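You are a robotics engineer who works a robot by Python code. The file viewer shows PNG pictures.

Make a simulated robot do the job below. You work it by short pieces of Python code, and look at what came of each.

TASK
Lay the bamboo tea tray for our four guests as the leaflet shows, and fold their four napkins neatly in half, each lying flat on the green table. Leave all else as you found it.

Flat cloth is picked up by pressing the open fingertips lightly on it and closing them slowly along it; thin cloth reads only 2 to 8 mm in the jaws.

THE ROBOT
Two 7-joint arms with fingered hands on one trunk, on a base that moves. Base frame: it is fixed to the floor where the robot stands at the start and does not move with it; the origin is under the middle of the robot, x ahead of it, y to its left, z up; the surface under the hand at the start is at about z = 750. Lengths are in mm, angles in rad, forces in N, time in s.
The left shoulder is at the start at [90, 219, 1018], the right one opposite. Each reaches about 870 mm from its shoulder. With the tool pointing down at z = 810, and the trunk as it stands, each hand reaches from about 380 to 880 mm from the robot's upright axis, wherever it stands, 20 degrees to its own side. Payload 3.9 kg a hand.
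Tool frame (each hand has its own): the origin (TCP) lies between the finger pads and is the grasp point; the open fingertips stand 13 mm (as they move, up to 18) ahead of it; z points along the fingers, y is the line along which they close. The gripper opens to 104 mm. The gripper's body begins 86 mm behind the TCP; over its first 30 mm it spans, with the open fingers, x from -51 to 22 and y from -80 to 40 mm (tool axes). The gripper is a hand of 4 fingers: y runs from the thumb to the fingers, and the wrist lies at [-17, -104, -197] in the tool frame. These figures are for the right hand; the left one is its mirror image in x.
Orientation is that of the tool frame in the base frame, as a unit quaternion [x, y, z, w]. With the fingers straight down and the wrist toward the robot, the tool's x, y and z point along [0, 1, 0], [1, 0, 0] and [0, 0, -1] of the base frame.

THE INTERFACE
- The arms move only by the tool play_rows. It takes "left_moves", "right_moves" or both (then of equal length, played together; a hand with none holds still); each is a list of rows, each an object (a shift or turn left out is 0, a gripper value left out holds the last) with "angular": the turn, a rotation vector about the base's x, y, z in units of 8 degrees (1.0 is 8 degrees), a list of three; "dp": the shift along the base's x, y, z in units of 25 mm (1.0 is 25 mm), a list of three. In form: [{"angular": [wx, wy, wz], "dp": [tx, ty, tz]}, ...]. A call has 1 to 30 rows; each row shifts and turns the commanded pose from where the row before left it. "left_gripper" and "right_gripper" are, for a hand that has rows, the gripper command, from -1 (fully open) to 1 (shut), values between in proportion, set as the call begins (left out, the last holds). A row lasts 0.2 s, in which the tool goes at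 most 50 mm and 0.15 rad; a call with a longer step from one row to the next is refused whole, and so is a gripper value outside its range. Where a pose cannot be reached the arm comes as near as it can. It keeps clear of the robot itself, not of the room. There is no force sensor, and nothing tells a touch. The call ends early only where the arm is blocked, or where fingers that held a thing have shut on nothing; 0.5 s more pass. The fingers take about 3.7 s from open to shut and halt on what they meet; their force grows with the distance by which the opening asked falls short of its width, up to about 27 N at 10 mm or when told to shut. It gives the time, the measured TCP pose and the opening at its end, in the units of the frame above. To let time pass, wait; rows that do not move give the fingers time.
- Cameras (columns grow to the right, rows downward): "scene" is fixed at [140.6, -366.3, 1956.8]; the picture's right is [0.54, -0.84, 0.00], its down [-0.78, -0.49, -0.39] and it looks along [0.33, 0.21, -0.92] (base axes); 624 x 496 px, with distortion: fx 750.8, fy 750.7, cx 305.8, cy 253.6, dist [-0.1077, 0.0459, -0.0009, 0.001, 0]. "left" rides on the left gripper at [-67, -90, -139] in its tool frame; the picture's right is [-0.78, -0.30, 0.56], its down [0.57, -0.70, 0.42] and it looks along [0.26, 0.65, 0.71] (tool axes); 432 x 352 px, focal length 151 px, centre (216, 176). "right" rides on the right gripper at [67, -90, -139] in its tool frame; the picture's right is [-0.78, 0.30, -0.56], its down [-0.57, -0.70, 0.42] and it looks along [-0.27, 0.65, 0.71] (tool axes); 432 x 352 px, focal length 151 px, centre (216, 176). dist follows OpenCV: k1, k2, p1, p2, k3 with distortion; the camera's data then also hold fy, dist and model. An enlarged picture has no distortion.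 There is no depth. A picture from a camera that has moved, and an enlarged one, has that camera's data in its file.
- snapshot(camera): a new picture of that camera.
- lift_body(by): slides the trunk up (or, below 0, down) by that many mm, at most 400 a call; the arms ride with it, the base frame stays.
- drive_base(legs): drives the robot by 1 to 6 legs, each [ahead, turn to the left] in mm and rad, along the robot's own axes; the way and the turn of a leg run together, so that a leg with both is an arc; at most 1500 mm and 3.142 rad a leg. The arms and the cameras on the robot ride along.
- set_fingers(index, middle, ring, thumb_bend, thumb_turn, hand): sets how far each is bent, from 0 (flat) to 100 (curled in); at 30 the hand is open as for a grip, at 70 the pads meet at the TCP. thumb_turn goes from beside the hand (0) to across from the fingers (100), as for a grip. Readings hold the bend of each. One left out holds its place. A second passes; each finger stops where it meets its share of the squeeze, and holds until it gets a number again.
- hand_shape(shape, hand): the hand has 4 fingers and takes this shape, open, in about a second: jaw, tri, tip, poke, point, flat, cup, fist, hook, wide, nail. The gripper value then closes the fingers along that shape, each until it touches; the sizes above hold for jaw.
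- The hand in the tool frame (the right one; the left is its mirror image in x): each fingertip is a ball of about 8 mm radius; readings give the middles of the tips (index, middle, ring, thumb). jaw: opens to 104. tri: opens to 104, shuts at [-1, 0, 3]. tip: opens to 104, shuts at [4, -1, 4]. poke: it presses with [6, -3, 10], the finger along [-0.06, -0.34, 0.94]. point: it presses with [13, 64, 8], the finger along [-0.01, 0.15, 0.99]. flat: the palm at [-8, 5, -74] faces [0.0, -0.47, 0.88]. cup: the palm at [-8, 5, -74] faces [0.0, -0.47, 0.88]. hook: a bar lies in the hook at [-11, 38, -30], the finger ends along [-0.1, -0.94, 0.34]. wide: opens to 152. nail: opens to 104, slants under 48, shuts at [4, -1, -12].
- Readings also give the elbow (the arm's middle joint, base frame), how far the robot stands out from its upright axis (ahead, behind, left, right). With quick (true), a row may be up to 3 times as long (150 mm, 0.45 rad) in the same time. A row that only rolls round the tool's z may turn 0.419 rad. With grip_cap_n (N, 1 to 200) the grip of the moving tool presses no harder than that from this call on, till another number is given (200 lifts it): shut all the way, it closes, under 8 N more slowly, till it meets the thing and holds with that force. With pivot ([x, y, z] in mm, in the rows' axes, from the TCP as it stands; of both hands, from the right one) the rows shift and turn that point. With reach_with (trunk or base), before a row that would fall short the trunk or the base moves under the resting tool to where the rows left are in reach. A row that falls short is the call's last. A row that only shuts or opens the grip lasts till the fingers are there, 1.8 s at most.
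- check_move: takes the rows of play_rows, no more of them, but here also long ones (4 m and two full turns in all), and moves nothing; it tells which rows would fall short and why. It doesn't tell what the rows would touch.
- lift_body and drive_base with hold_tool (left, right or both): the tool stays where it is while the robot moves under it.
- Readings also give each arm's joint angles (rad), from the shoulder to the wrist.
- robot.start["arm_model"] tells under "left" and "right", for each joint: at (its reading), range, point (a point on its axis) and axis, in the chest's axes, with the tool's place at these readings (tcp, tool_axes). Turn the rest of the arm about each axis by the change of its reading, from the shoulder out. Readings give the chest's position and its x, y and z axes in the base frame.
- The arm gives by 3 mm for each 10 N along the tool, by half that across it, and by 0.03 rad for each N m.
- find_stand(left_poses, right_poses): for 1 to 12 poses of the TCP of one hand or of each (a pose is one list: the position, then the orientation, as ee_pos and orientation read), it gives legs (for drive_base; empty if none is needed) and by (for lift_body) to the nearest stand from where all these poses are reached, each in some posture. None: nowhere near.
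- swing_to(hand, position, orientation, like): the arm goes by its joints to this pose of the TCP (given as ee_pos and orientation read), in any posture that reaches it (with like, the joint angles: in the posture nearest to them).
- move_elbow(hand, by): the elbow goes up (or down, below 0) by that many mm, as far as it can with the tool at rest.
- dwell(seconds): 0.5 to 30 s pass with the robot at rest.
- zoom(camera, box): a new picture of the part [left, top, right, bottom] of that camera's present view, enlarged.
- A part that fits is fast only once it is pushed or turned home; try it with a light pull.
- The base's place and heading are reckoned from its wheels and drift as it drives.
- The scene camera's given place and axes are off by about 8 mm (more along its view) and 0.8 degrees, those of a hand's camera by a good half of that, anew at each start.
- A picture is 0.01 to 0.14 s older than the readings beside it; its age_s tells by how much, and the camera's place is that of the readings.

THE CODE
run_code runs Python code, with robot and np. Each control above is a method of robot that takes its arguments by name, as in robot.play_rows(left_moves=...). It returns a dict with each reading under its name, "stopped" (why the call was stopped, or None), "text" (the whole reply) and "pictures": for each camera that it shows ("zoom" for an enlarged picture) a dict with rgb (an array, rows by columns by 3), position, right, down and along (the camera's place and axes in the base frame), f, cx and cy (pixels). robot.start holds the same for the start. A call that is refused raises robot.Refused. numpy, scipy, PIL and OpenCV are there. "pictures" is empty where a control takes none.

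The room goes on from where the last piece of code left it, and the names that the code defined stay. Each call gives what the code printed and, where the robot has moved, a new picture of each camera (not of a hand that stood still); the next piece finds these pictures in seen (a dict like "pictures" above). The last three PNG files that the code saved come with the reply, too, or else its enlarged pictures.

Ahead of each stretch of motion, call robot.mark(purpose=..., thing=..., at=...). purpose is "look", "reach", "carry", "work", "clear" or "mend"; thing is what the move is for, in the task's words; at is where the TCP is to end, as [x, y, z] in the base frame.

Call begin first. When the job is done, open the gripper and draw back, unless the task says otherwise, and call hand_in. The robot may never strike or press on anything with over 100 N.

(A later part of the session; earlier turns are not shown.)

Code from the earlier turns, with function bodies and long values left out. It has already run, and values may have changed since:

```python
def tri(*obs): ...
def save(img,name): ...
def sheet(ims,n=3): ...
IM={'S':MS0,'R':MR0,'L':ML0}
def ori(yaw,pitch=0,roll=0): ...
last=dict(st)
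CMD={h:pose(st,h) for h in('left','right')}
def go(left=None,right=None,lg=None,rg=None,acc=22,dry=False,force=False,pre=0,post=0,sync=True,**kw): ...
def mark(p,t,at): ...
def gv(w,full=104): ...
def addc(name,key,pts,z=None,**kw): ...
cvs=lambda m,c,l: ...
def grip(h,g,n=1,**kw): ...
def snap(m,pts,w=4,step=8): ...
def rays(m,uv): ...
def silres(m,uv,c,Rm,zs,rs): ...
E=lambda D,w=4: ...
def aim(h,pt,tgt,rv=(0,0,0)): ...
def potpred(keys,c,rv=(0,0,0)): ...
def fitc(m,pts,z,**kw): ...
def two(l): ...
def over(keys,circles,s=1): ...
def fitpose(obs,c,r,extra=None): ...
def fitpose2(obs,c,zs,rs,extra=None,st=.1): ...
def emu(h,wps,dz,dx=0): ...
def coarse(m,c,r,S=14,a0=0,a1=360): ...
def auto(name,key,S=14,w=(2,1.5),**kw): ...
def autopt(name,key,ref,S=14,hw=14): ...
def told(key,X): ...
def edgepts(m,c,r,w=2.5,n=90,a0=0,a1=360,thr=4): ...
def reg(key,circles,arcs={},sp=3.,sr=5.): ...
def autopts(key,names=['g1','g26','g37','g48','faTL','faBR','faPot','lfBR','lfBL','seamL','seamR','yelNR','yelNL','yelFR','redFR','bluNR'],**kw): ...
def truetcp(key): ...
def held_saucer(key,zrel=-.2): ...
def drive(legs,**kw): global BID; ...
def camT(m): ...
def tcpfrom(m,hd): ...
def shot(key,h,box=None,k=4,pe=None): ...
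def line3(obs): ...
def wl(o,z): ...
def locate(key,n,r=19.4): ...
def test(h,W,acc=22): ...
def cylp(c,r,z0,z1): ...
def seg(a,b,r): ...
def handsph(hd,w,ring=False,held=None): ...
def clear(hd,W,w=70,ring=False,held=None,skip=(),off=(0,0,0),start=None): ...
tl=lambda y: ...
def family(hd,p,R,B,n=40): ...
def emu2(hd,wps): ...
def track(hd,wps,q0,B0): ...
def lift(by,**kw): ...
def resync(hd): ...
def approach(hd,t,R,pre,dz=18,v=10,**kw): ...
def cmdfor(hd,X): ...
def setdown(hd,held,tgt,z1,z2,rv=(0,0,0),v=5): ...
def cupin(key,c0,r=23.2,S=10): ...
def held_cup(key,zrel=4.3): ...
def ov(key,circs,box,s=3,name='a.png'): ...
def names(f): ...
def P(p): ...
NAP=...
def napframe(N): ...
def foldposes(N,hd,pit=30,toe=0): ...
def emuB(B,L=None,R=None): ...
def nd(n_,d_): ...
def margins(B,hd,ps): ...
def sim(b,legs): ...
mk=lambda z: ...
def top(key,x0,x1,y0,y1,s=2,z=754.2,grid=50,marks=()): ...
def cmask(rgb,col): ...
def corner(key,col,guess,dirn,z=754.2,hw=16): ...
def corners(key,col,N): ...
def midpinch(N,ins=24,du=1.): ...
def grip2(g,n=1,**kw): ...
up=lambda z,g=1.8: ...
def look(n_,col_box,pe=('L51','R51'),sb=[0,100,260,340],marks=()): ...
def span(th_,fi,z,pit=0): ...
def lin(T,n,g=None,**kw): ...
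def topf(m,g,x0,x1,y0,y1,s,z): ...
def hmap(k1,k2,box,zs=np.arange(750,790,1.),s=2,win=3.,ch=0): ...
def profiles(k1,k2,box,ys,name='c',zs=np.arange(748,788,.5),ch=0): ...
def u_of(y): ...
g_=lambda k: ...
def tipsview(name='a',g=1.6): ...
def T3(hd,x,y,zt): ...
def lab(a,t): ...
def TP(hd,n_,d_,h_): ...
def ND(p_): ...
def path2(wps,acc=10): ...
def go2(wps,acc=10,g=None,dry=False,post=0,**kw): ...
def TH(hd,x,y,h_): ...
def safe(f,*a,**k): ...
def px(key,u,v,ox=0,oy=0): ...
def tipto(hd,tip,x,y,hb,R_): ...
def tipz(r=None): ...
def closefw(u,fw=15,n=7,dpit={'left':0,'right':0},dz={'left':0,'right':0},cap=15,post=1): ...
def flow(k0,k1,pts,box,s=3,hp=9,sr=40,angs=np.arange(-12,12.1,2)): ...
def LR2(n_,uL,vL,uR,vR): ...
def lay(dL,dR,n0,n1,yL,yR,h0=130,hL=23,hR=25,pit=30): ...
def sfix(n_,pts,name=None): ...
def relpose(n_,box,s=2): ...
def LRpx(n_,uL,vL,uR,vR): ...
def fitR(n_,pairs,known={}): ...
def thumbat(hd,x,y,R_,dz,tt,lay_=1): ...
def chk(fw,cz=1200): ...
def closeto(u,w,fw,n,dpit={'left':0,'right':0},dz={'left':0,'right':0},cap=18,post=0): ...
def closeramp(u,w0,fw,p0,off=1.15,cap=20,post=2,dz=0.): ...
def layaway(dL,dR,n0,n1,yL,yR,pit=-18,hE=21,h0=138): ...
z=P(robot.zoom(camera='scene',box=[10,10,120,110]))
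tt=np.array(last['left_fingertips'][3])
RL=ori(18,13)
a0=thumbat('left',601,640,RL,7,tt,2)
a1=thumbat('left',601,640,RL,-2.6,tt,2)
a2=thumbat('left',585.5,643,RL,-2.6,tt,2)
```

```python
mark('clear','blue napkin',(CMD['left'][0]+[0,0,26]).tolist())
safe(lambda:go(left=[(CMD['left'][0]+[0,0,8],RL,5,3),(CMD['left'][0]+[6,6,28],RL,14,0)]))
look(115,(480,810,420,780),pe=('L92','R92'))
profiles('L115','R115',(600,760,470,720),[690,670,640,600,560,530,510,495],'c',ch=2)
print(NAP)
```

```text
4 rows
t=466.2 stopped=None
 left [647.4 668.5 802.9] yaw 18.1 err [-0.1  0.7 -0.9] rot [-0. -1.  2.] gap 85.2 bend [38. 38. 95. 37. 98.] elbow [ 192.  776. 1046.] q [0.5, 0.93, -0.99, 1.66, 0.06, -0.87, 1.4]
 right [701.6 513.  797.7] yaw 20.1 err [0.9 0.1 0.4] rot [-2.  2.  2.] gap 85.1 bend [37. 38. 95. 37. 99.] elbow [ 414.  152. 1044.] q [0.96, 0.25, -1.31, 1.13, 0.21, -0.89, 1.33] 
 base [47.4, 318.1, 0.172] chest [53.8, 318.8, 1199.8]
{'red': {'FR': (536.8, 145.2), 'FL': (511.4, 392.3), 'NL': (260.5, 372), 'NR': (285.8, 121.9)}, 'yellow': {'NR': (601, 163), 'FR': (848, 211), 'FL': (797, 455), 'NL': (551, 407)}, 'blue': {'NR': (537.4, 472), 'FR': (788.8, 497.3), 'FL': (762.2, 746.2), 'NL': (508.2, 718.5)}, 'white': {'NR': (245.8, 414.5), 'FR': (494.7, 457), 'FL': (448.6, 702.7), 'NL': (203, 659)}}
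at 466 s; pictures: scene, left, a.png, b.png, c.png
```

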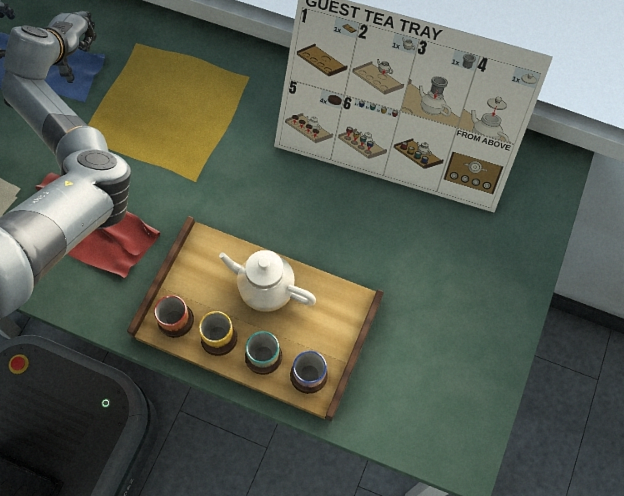

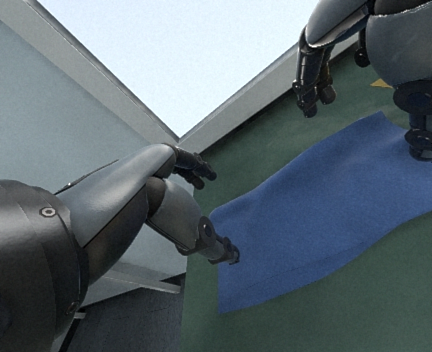

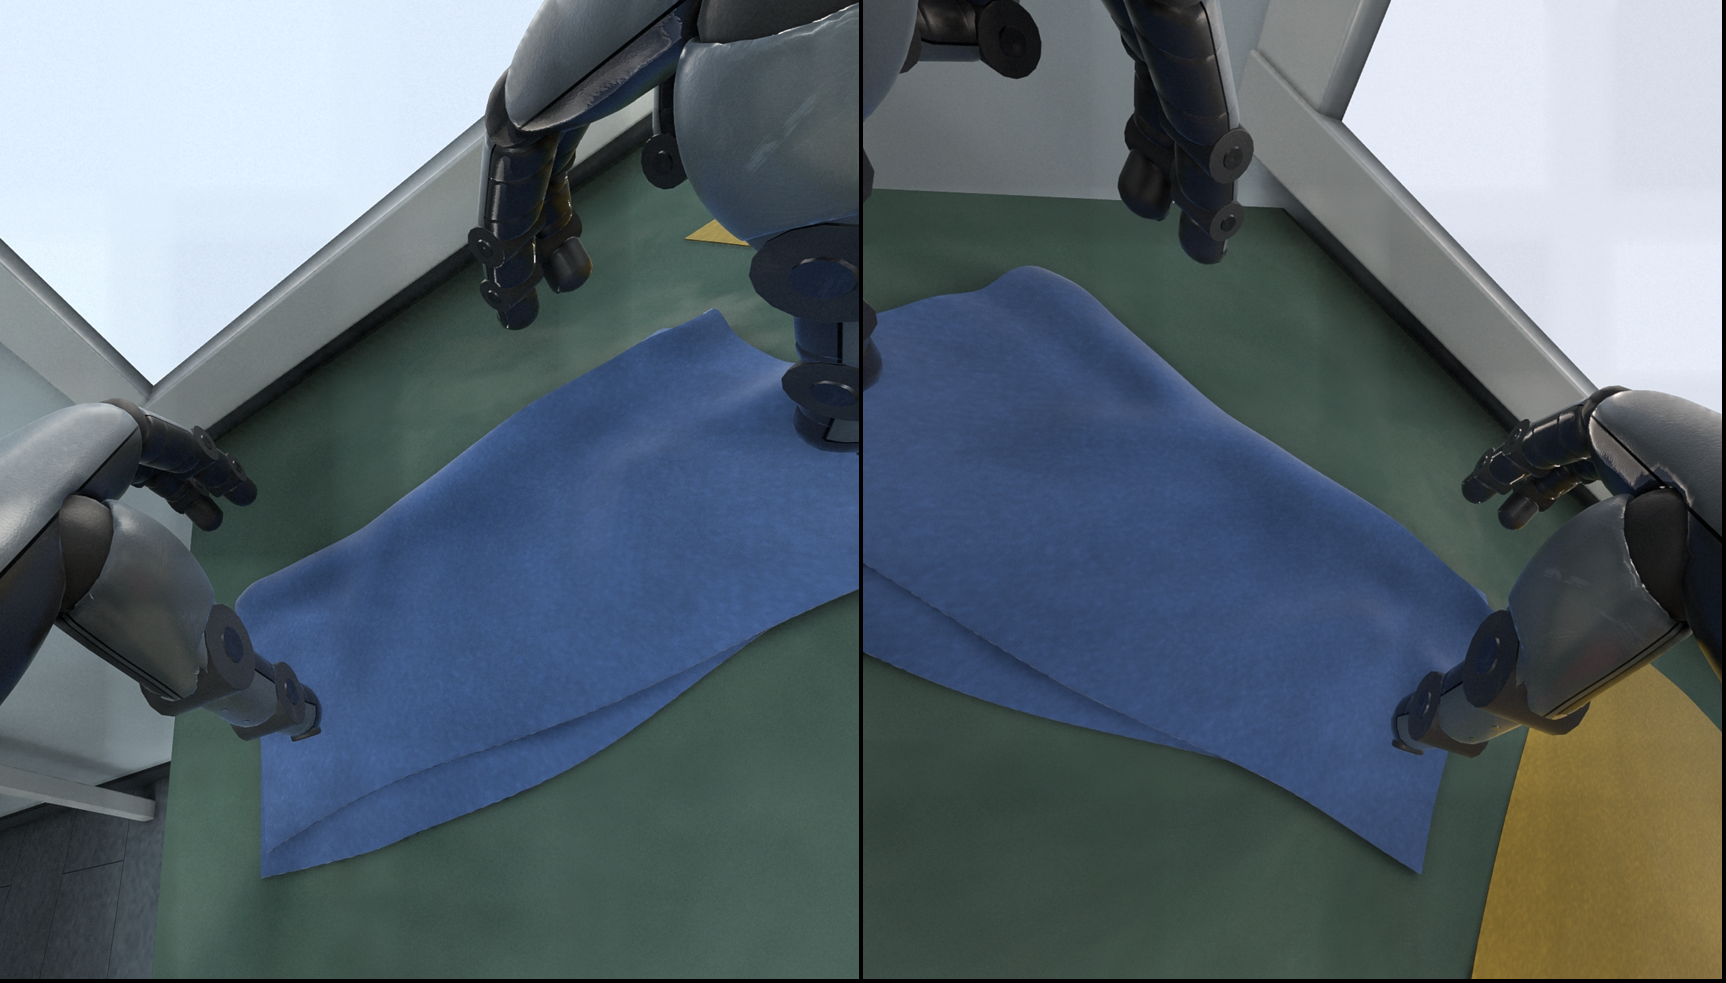

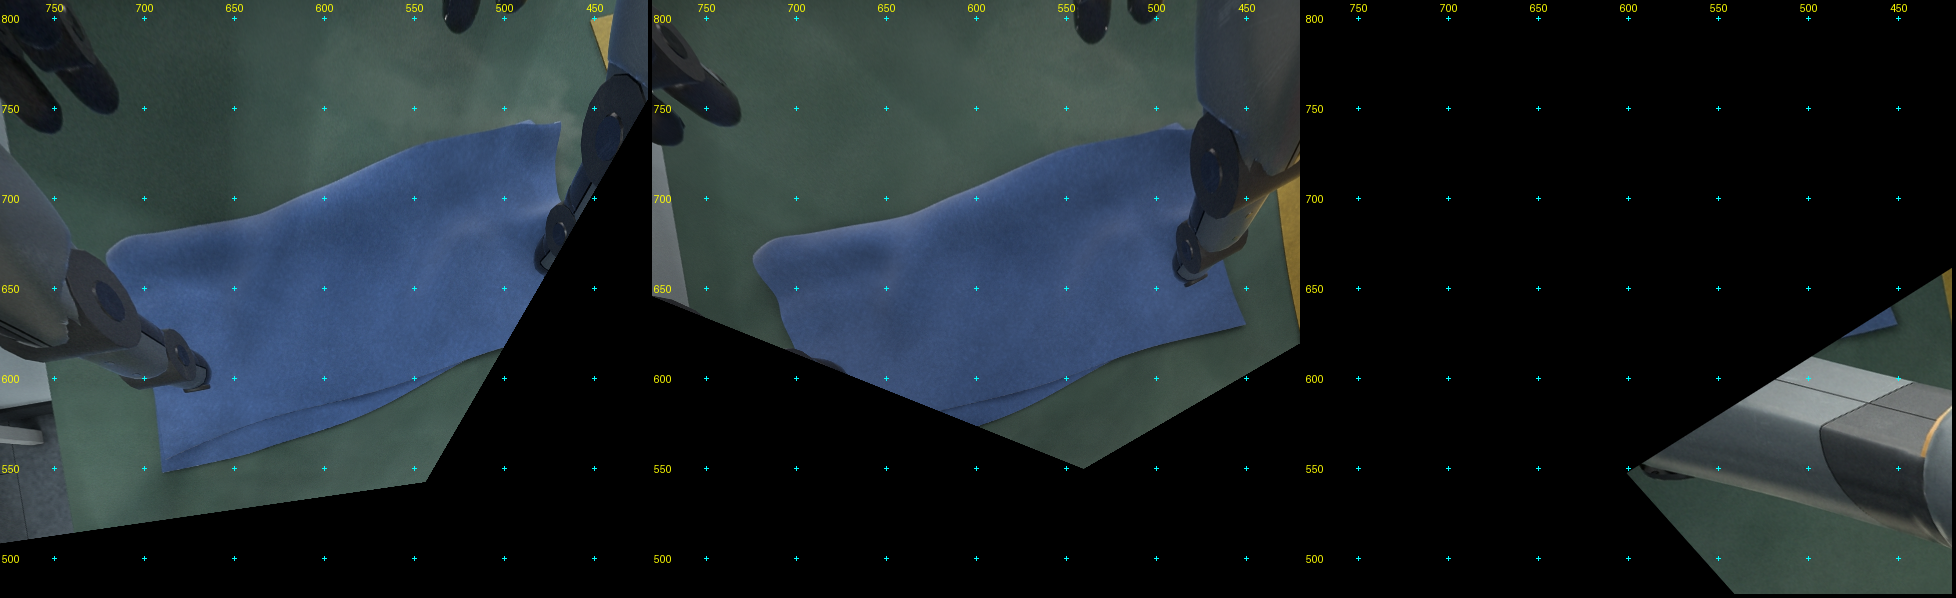

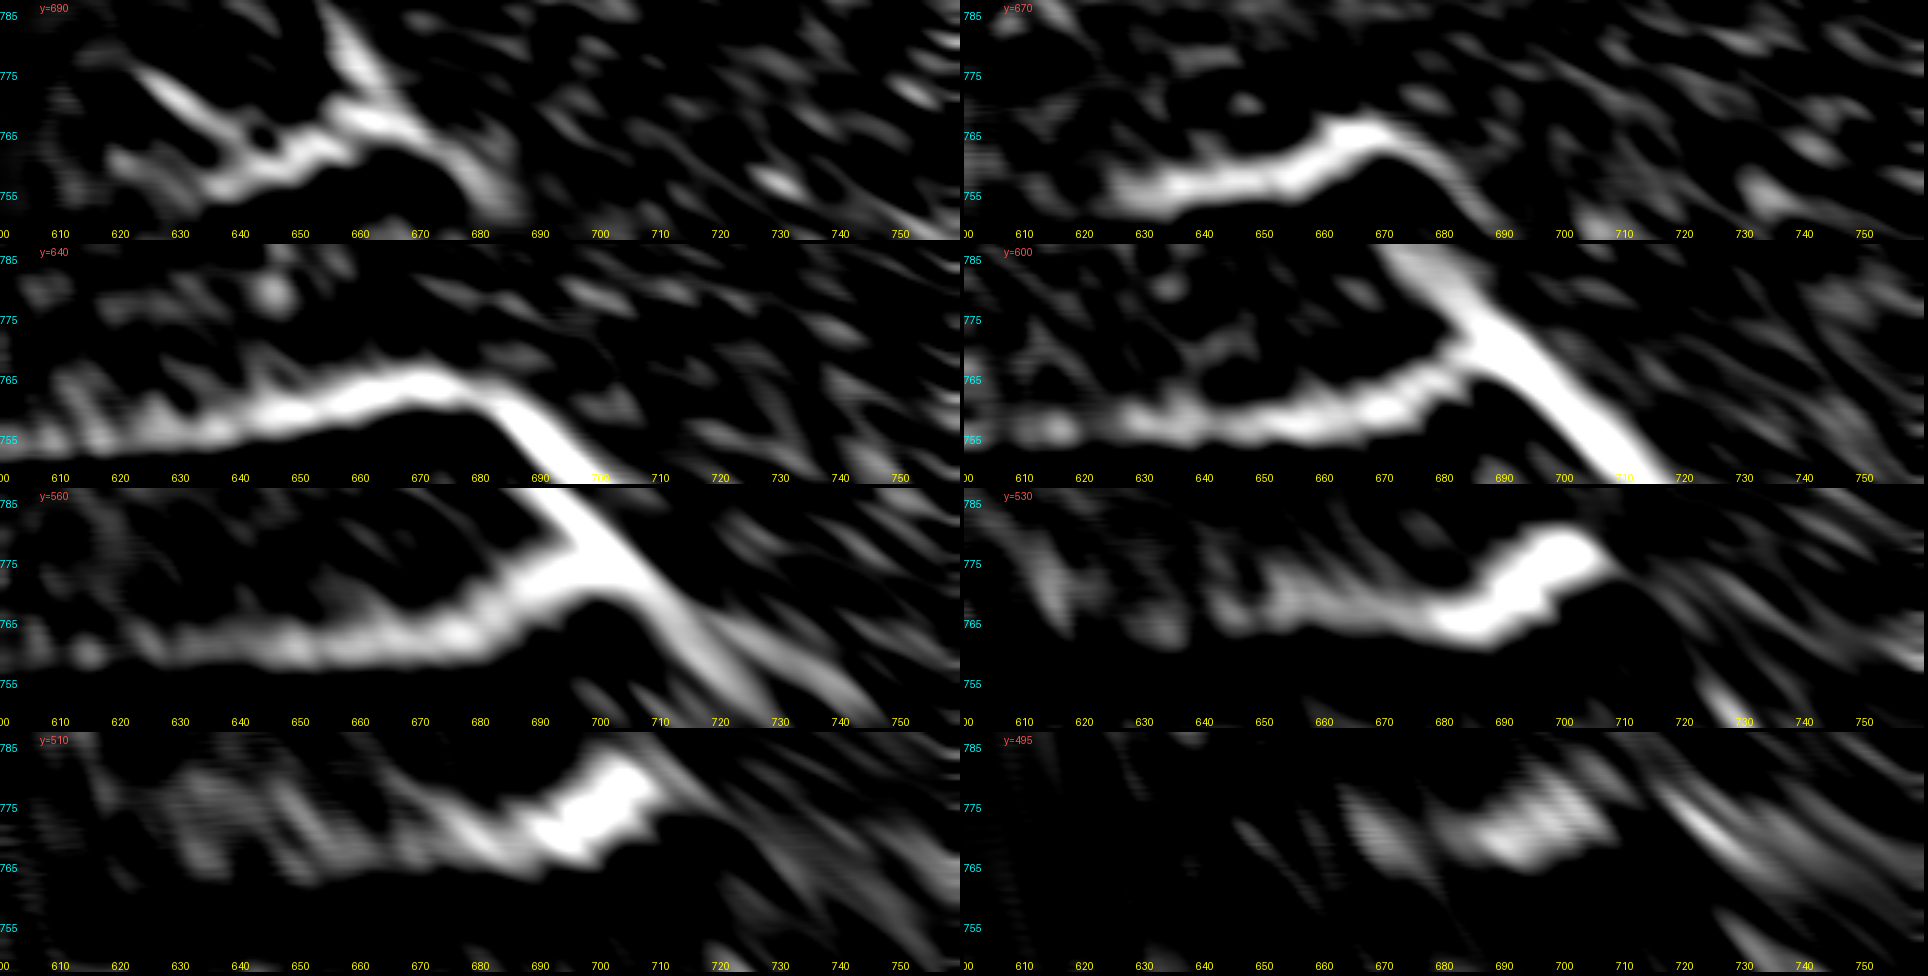

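```python
pts,u,v,yw=midpinch(NAP['yellow']);print(pts,yw)
RY=ori(yw,.9)
hv={h:TH(h,pts[h][0],pts[h][1],42) for h in pts}
pL0,pR0=CMD['left'][0],CMD['right'][0]
WL=[((pL0*.75+hv['left']*.25)+[0,0,14],ori(16,9),30,25),(hv['left']+[-3,25,8],RY,34,12),(hv['left'],RY,14,0)]
WR=[((pR0*.75+hv['right']*.25)+[0,0,18],ori(17,7),30,25),(hv['right']+[-2,25,8],RY,34,12),(hv['right'],RY,14,0)]
mark('reach','yellow napkin',hv['right'].tolist())
safe(lambda:go(left=WL,right=WR,lg=gv(61),rg=gv(61)))
tipz()
look(116,(520,880,130,490),pe=('L92','R92'),sb=[50,20,290,210],marks=[list(p) for p in NAP['yellow'].values()])
```

```text
{'right': array([720.6, 210.7]), 'left': array([679.8, 407.7])} 11.693251529377761
12 rows
t=469.0 stopped=None
 left [689.8 411.6 793.6] yaw 11.4 err [ 0.4  0.3 -0.9] rot [-0.  0. -4.] gap 62.3 bend [46. 47. 95. 46. 99.] elbow [ 314.  630. 1027.] q [0.84, 0.35, -1.16, 1.33, 0.27, -1.16, 1.3]
 right [730.8 213.9 794.6] yaw 12.0 err [ 1.2 -0.7 -1.1] rot [5. 3. 6.] gap 62.8 bend [ 46.  47.  95.  46. 100.] elbow [ 379.  -51. 1084.] q [0.73, 0.95, -1.15, 1.59, 0.52, -0.81, 1.1] 
 base [47.4, 318.1, 0.172] chest [54.1, 317.9, 1201.1]
left tips(index,middle,thumb) true [[719.5, 405.6, 791.5], [715.3, 426.8, 791.6], [642.3, 400.0, 792.1]]
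right tips(index,middle,thumb) true [[756.5, 227.1, 790.8], [761.9, 207.2, 791.3], [683.9, 201.8, 791.8]]
at 469 s; pictures: scene, right, left, a.png, b.png
```

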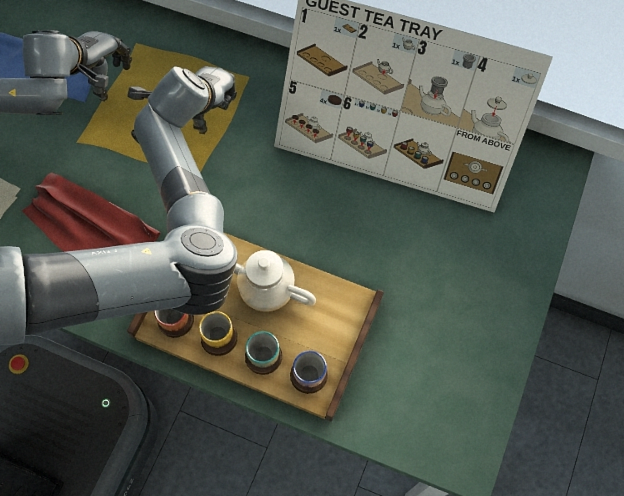

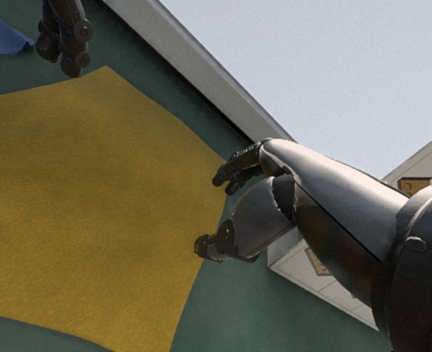

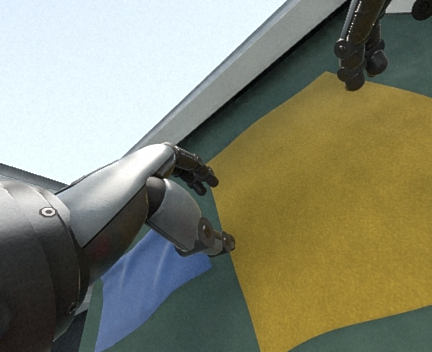

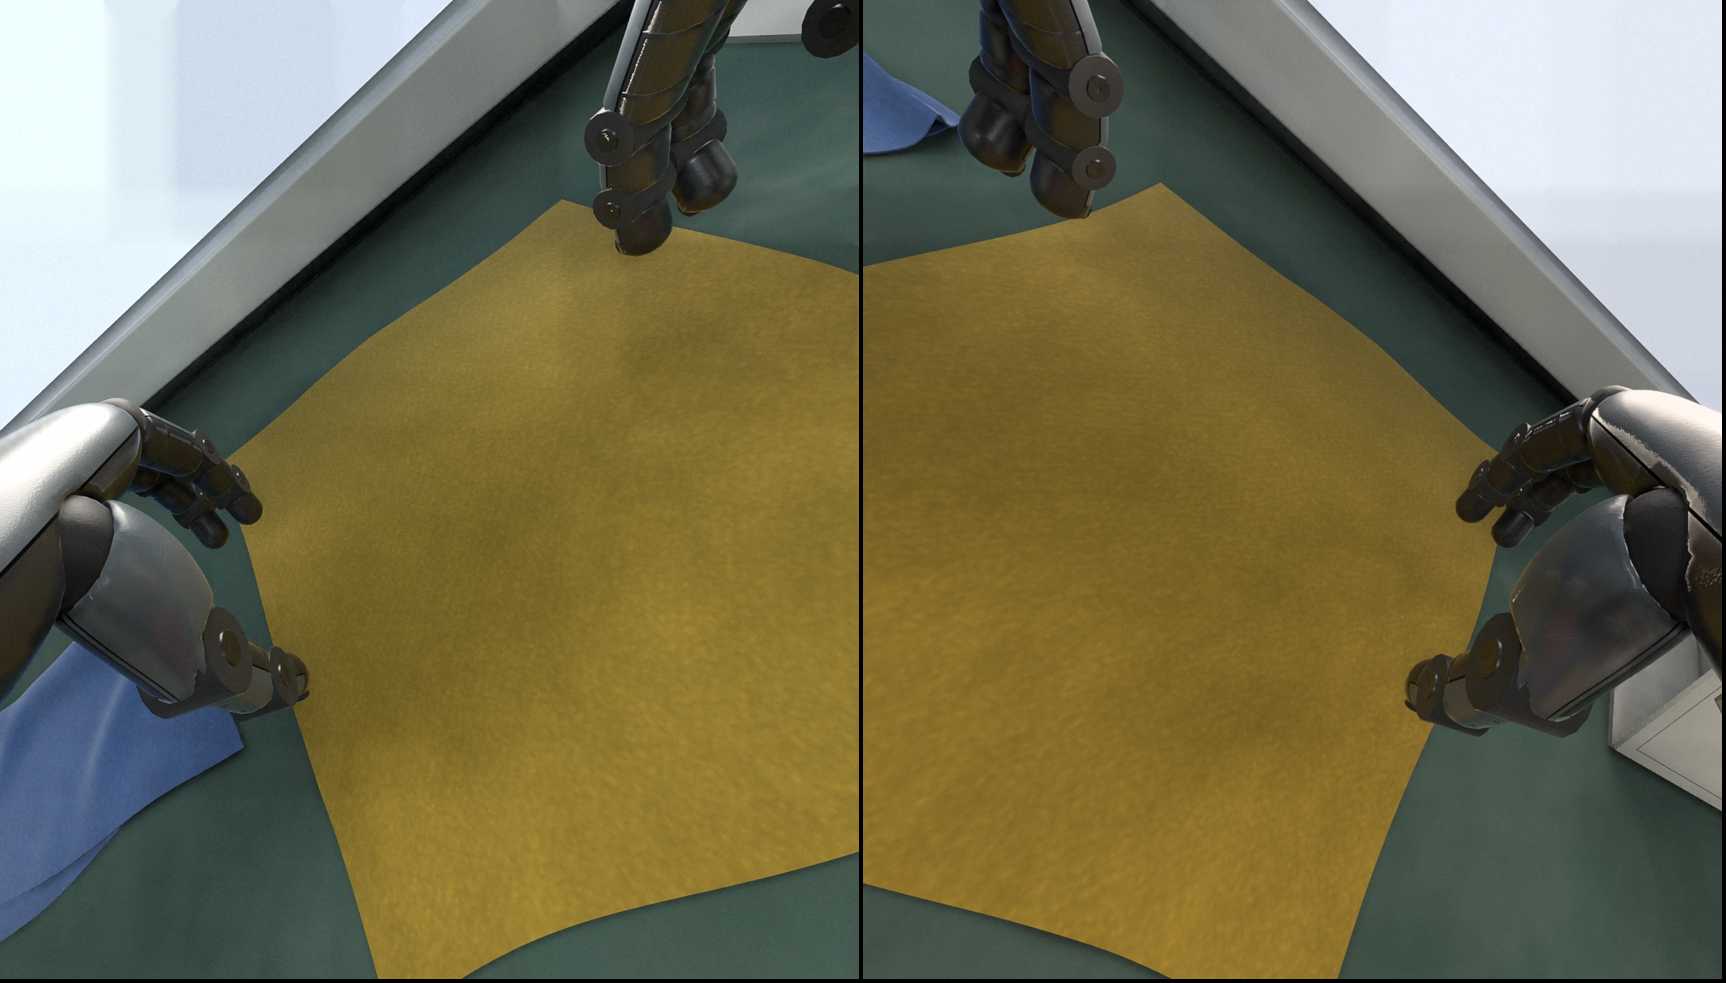

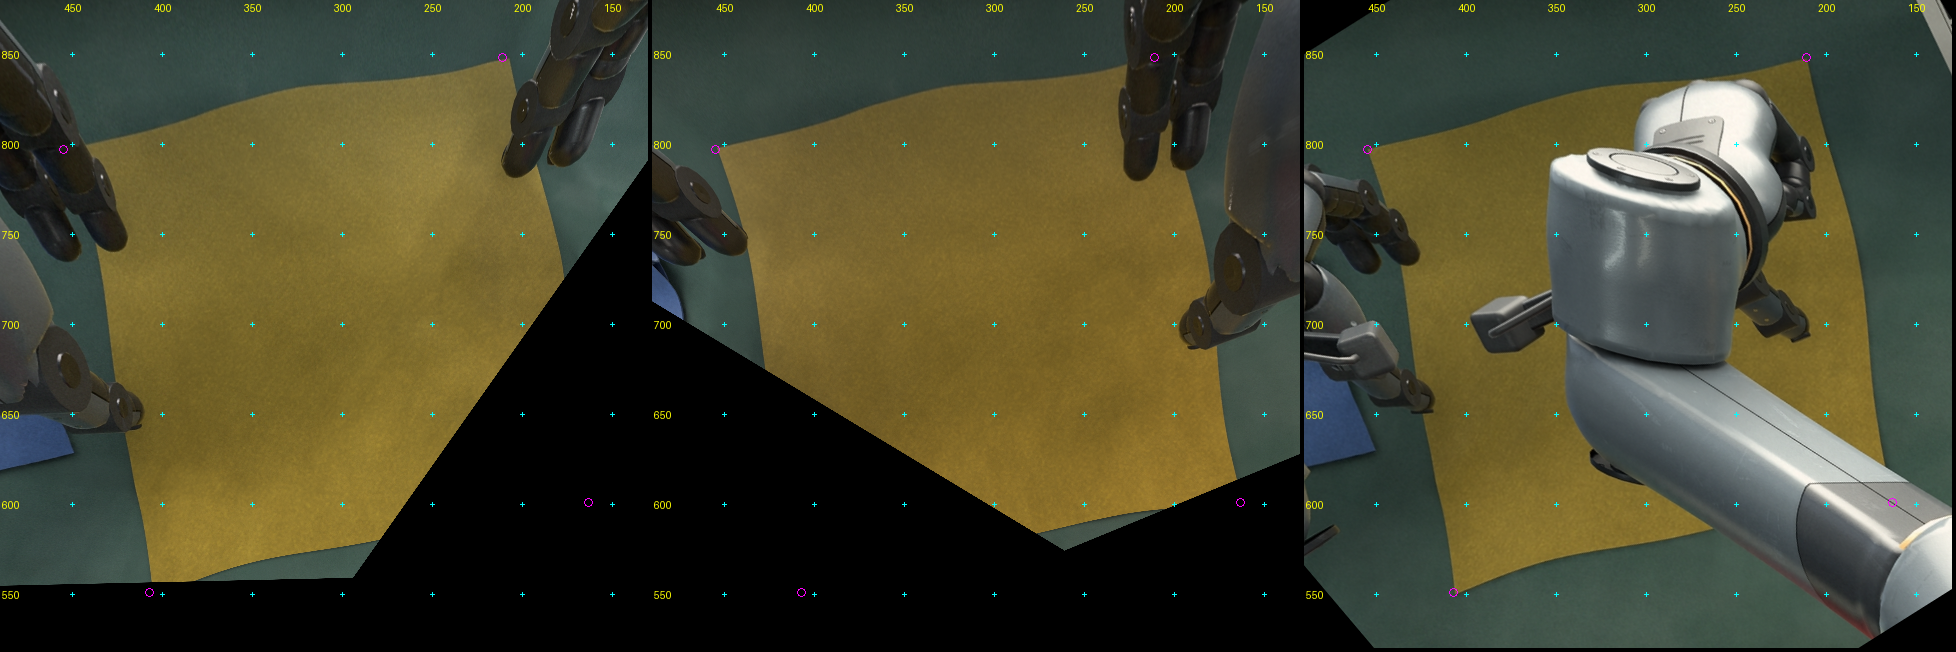

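```python
PY={'left':np.array([680.2,401.8]),'right':np.array([719.4,213.])}
RYL=ori(10.2,.9);RYR=ori(10.8,.9)
WL=[(T3('left',*PY['left'],771),RYL,12,3),(T3('left',*PY['left'],764.2),RYL,3,0)]
WR=[(T3('right',*PY['right'],773),RYR,12,3),(T3('right',*PY['right'],766.2),RYR,3,0)]
mark('reach','yellow napkin',WR[-1][0].tolist())
safe(lambda:go(left=WL,right=WR))
tipz()
tipsview('c')
```

```text
5 rows
t=470.5 stopped=None
 left [689.9 406.5 764.4] yaw 10.1 err [0.1 1.1 0.2] rot [-2.  1. -1.] gap 62.1 bend [46. 47. 95. 46. 99.] elbow [ 312.  618. 1020.] q [0.83, 0.3, -1.19, 1.23, 0.25, -1.07, 1.3]
 right [729.1 217.4 766.6] yaw 11.1 err [0.7 0.5 0.4] rot [5. 3. 6.] gap 62.3 bend [ 46.  47.  95.  46. 100.] elbow [ 377.  -41. 1067.] q [0.7, 0.89, -1.16, 1.52, 0.46, -0.78, 1.13] 
 base [47.4, 318.1, 0.172] chest [53.6, 318.4, 1201.2]
left tips(index,middle,thumb) true [[719.6, 399.6, 762.3], [715.8, 420.9, 762.4], [642.2, 395.8, 763.0]]
right tips(index,middle,thumb) true [[755.0, 230.1, 762.8], [760.2, 210.1, 763.3], [682.1, 205.9, 763.8]]
at 470 s; pictures: scene, right, left, c.png
```

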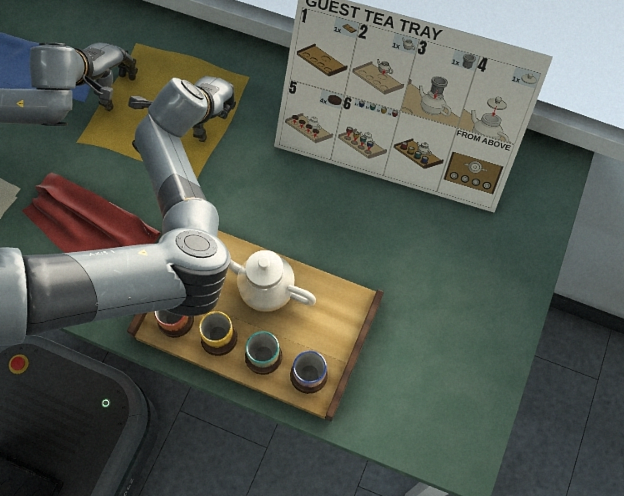

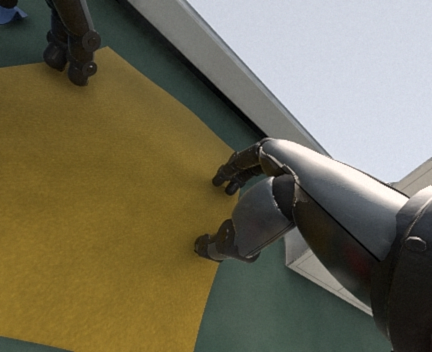

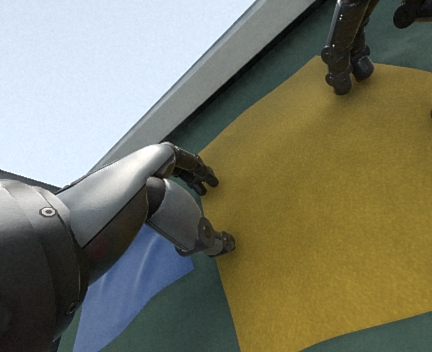

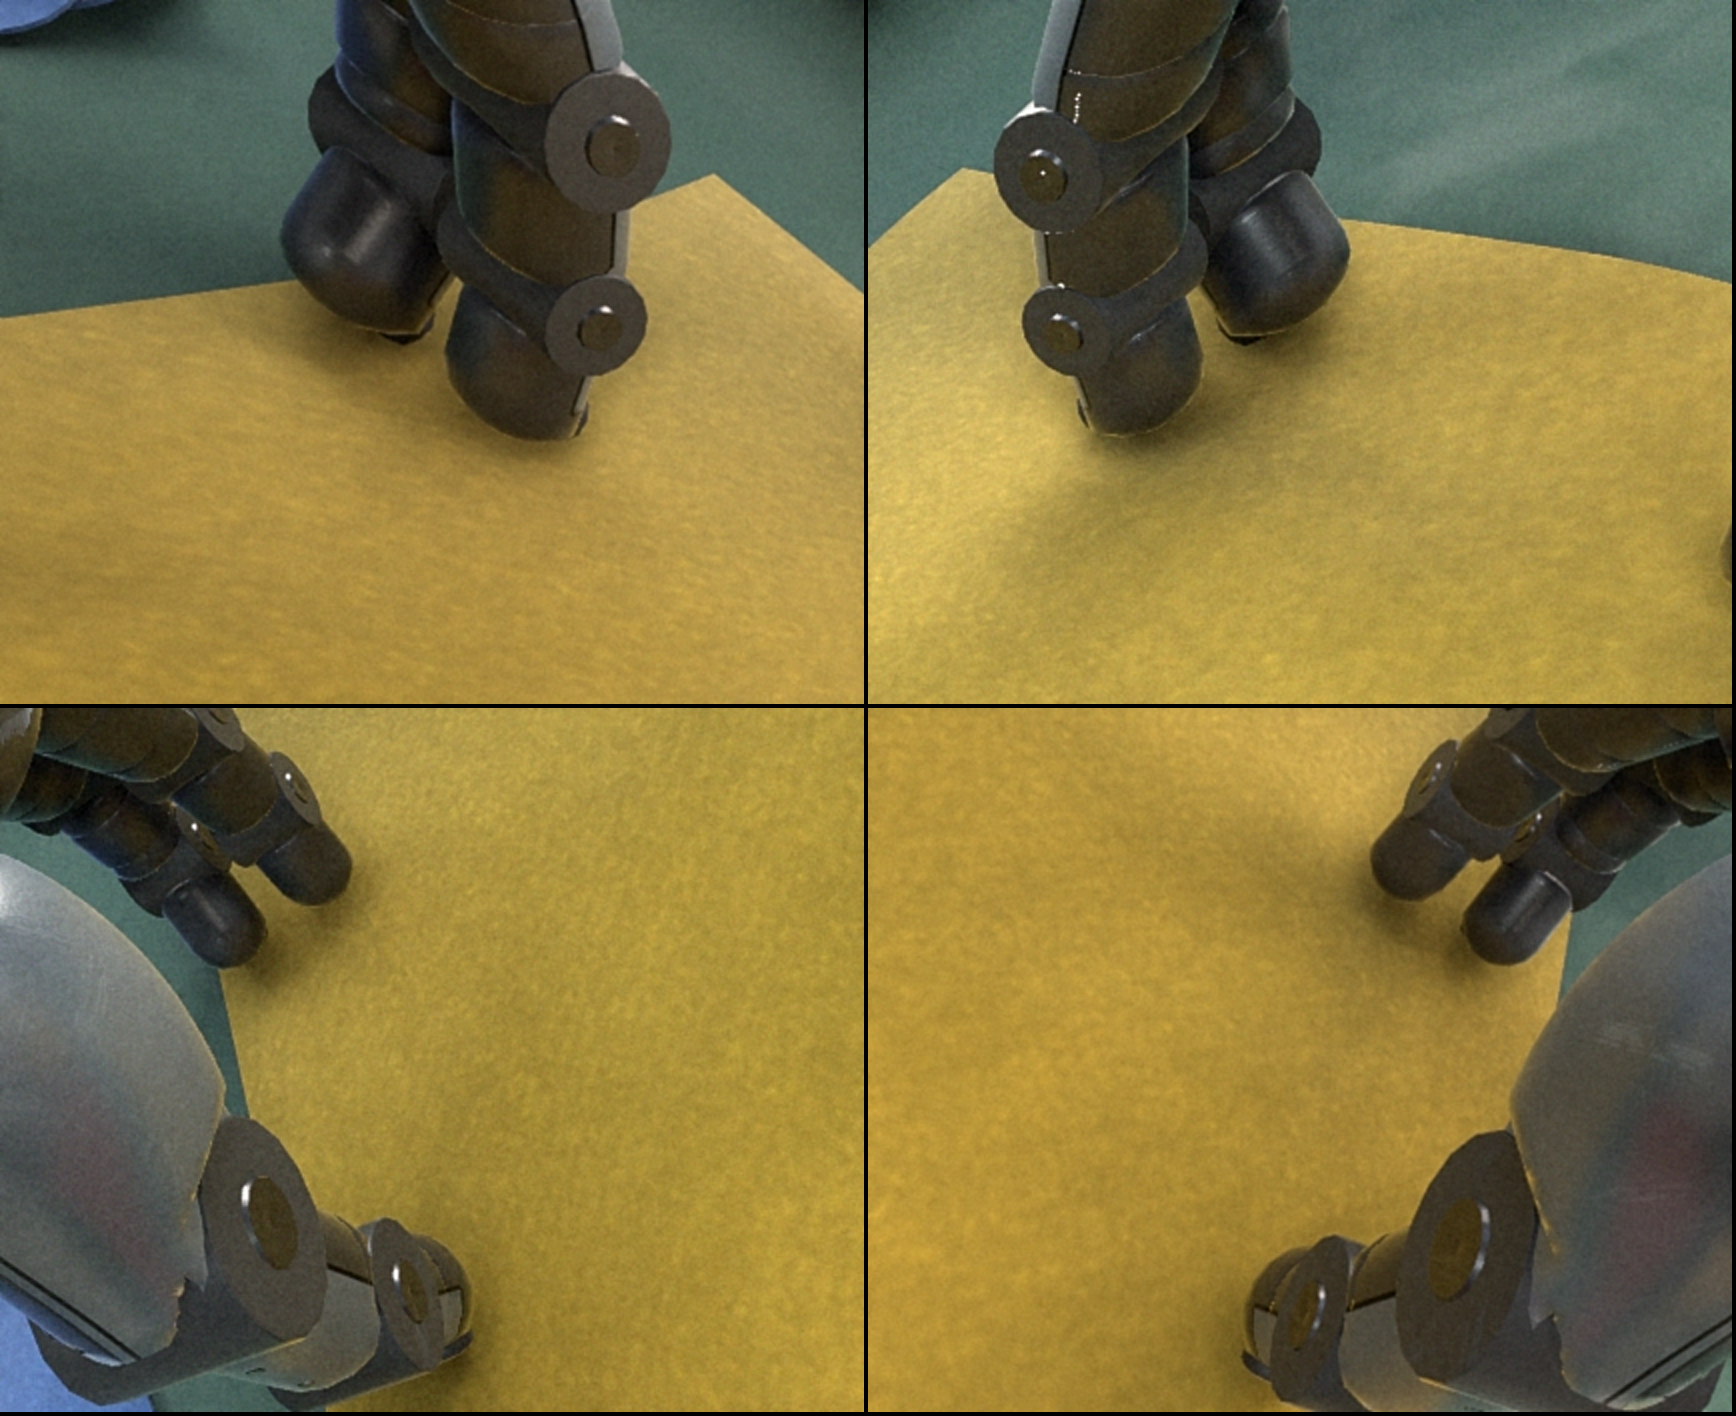

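```python
mark('work','yellow napkin',CMD['right'][0].tolist())
closeramp(u_of(10.5),62,0,0.65,off=1.0,cap=20,post=2)
tipsview('c')
look(117,(520,880,130,490),pe=('L92','R92'),sb=[50,20,290,210],marks=[list(p) for p in NAP['yellow'].values()])
```

```text
t=473.8 stopped=None
 left [689.1 405.6 765.8] yaw 10.4 err [-0.7  0.2  1.6] rot [-3. -2.  3.] gap 0.0 bend [ 71.  72.  95.  69. 100.] elbow [ 307.  621. 1016.] q [0.81, 0.31, -1.21, 1.25, 0.17, -1.06, 1.36]
 right [729.  217.7 766.8] yaw 11.0 err [0.6 0.8 0.6] rot [5. 5. 3.] gap 0.0 bend [ 71.  73. 100.  64. 100.] elbow [ 370.  -44. 1061.] q [0.67, 0.89, -1.14, 1.53, 0.36, -0.76, 1.18] 
 base [47.4, 318.1, 0.172] chest [52.6, 318.3, 1201.1]
left tips(index,middle,thumb) true [[681.9, 395.4, 764.1], [677.6, 412.7, 763.7], [667.3, 399.3, 764.1]]
right tips(index,middle,thumb) true [[716.7, 220.9, 764.8], [718.1, 202.4, 765.9], [706.3, 211.4, 764.6]]
at 475 s; pictures: scene, right, left, c.png, a.png, b.png
```

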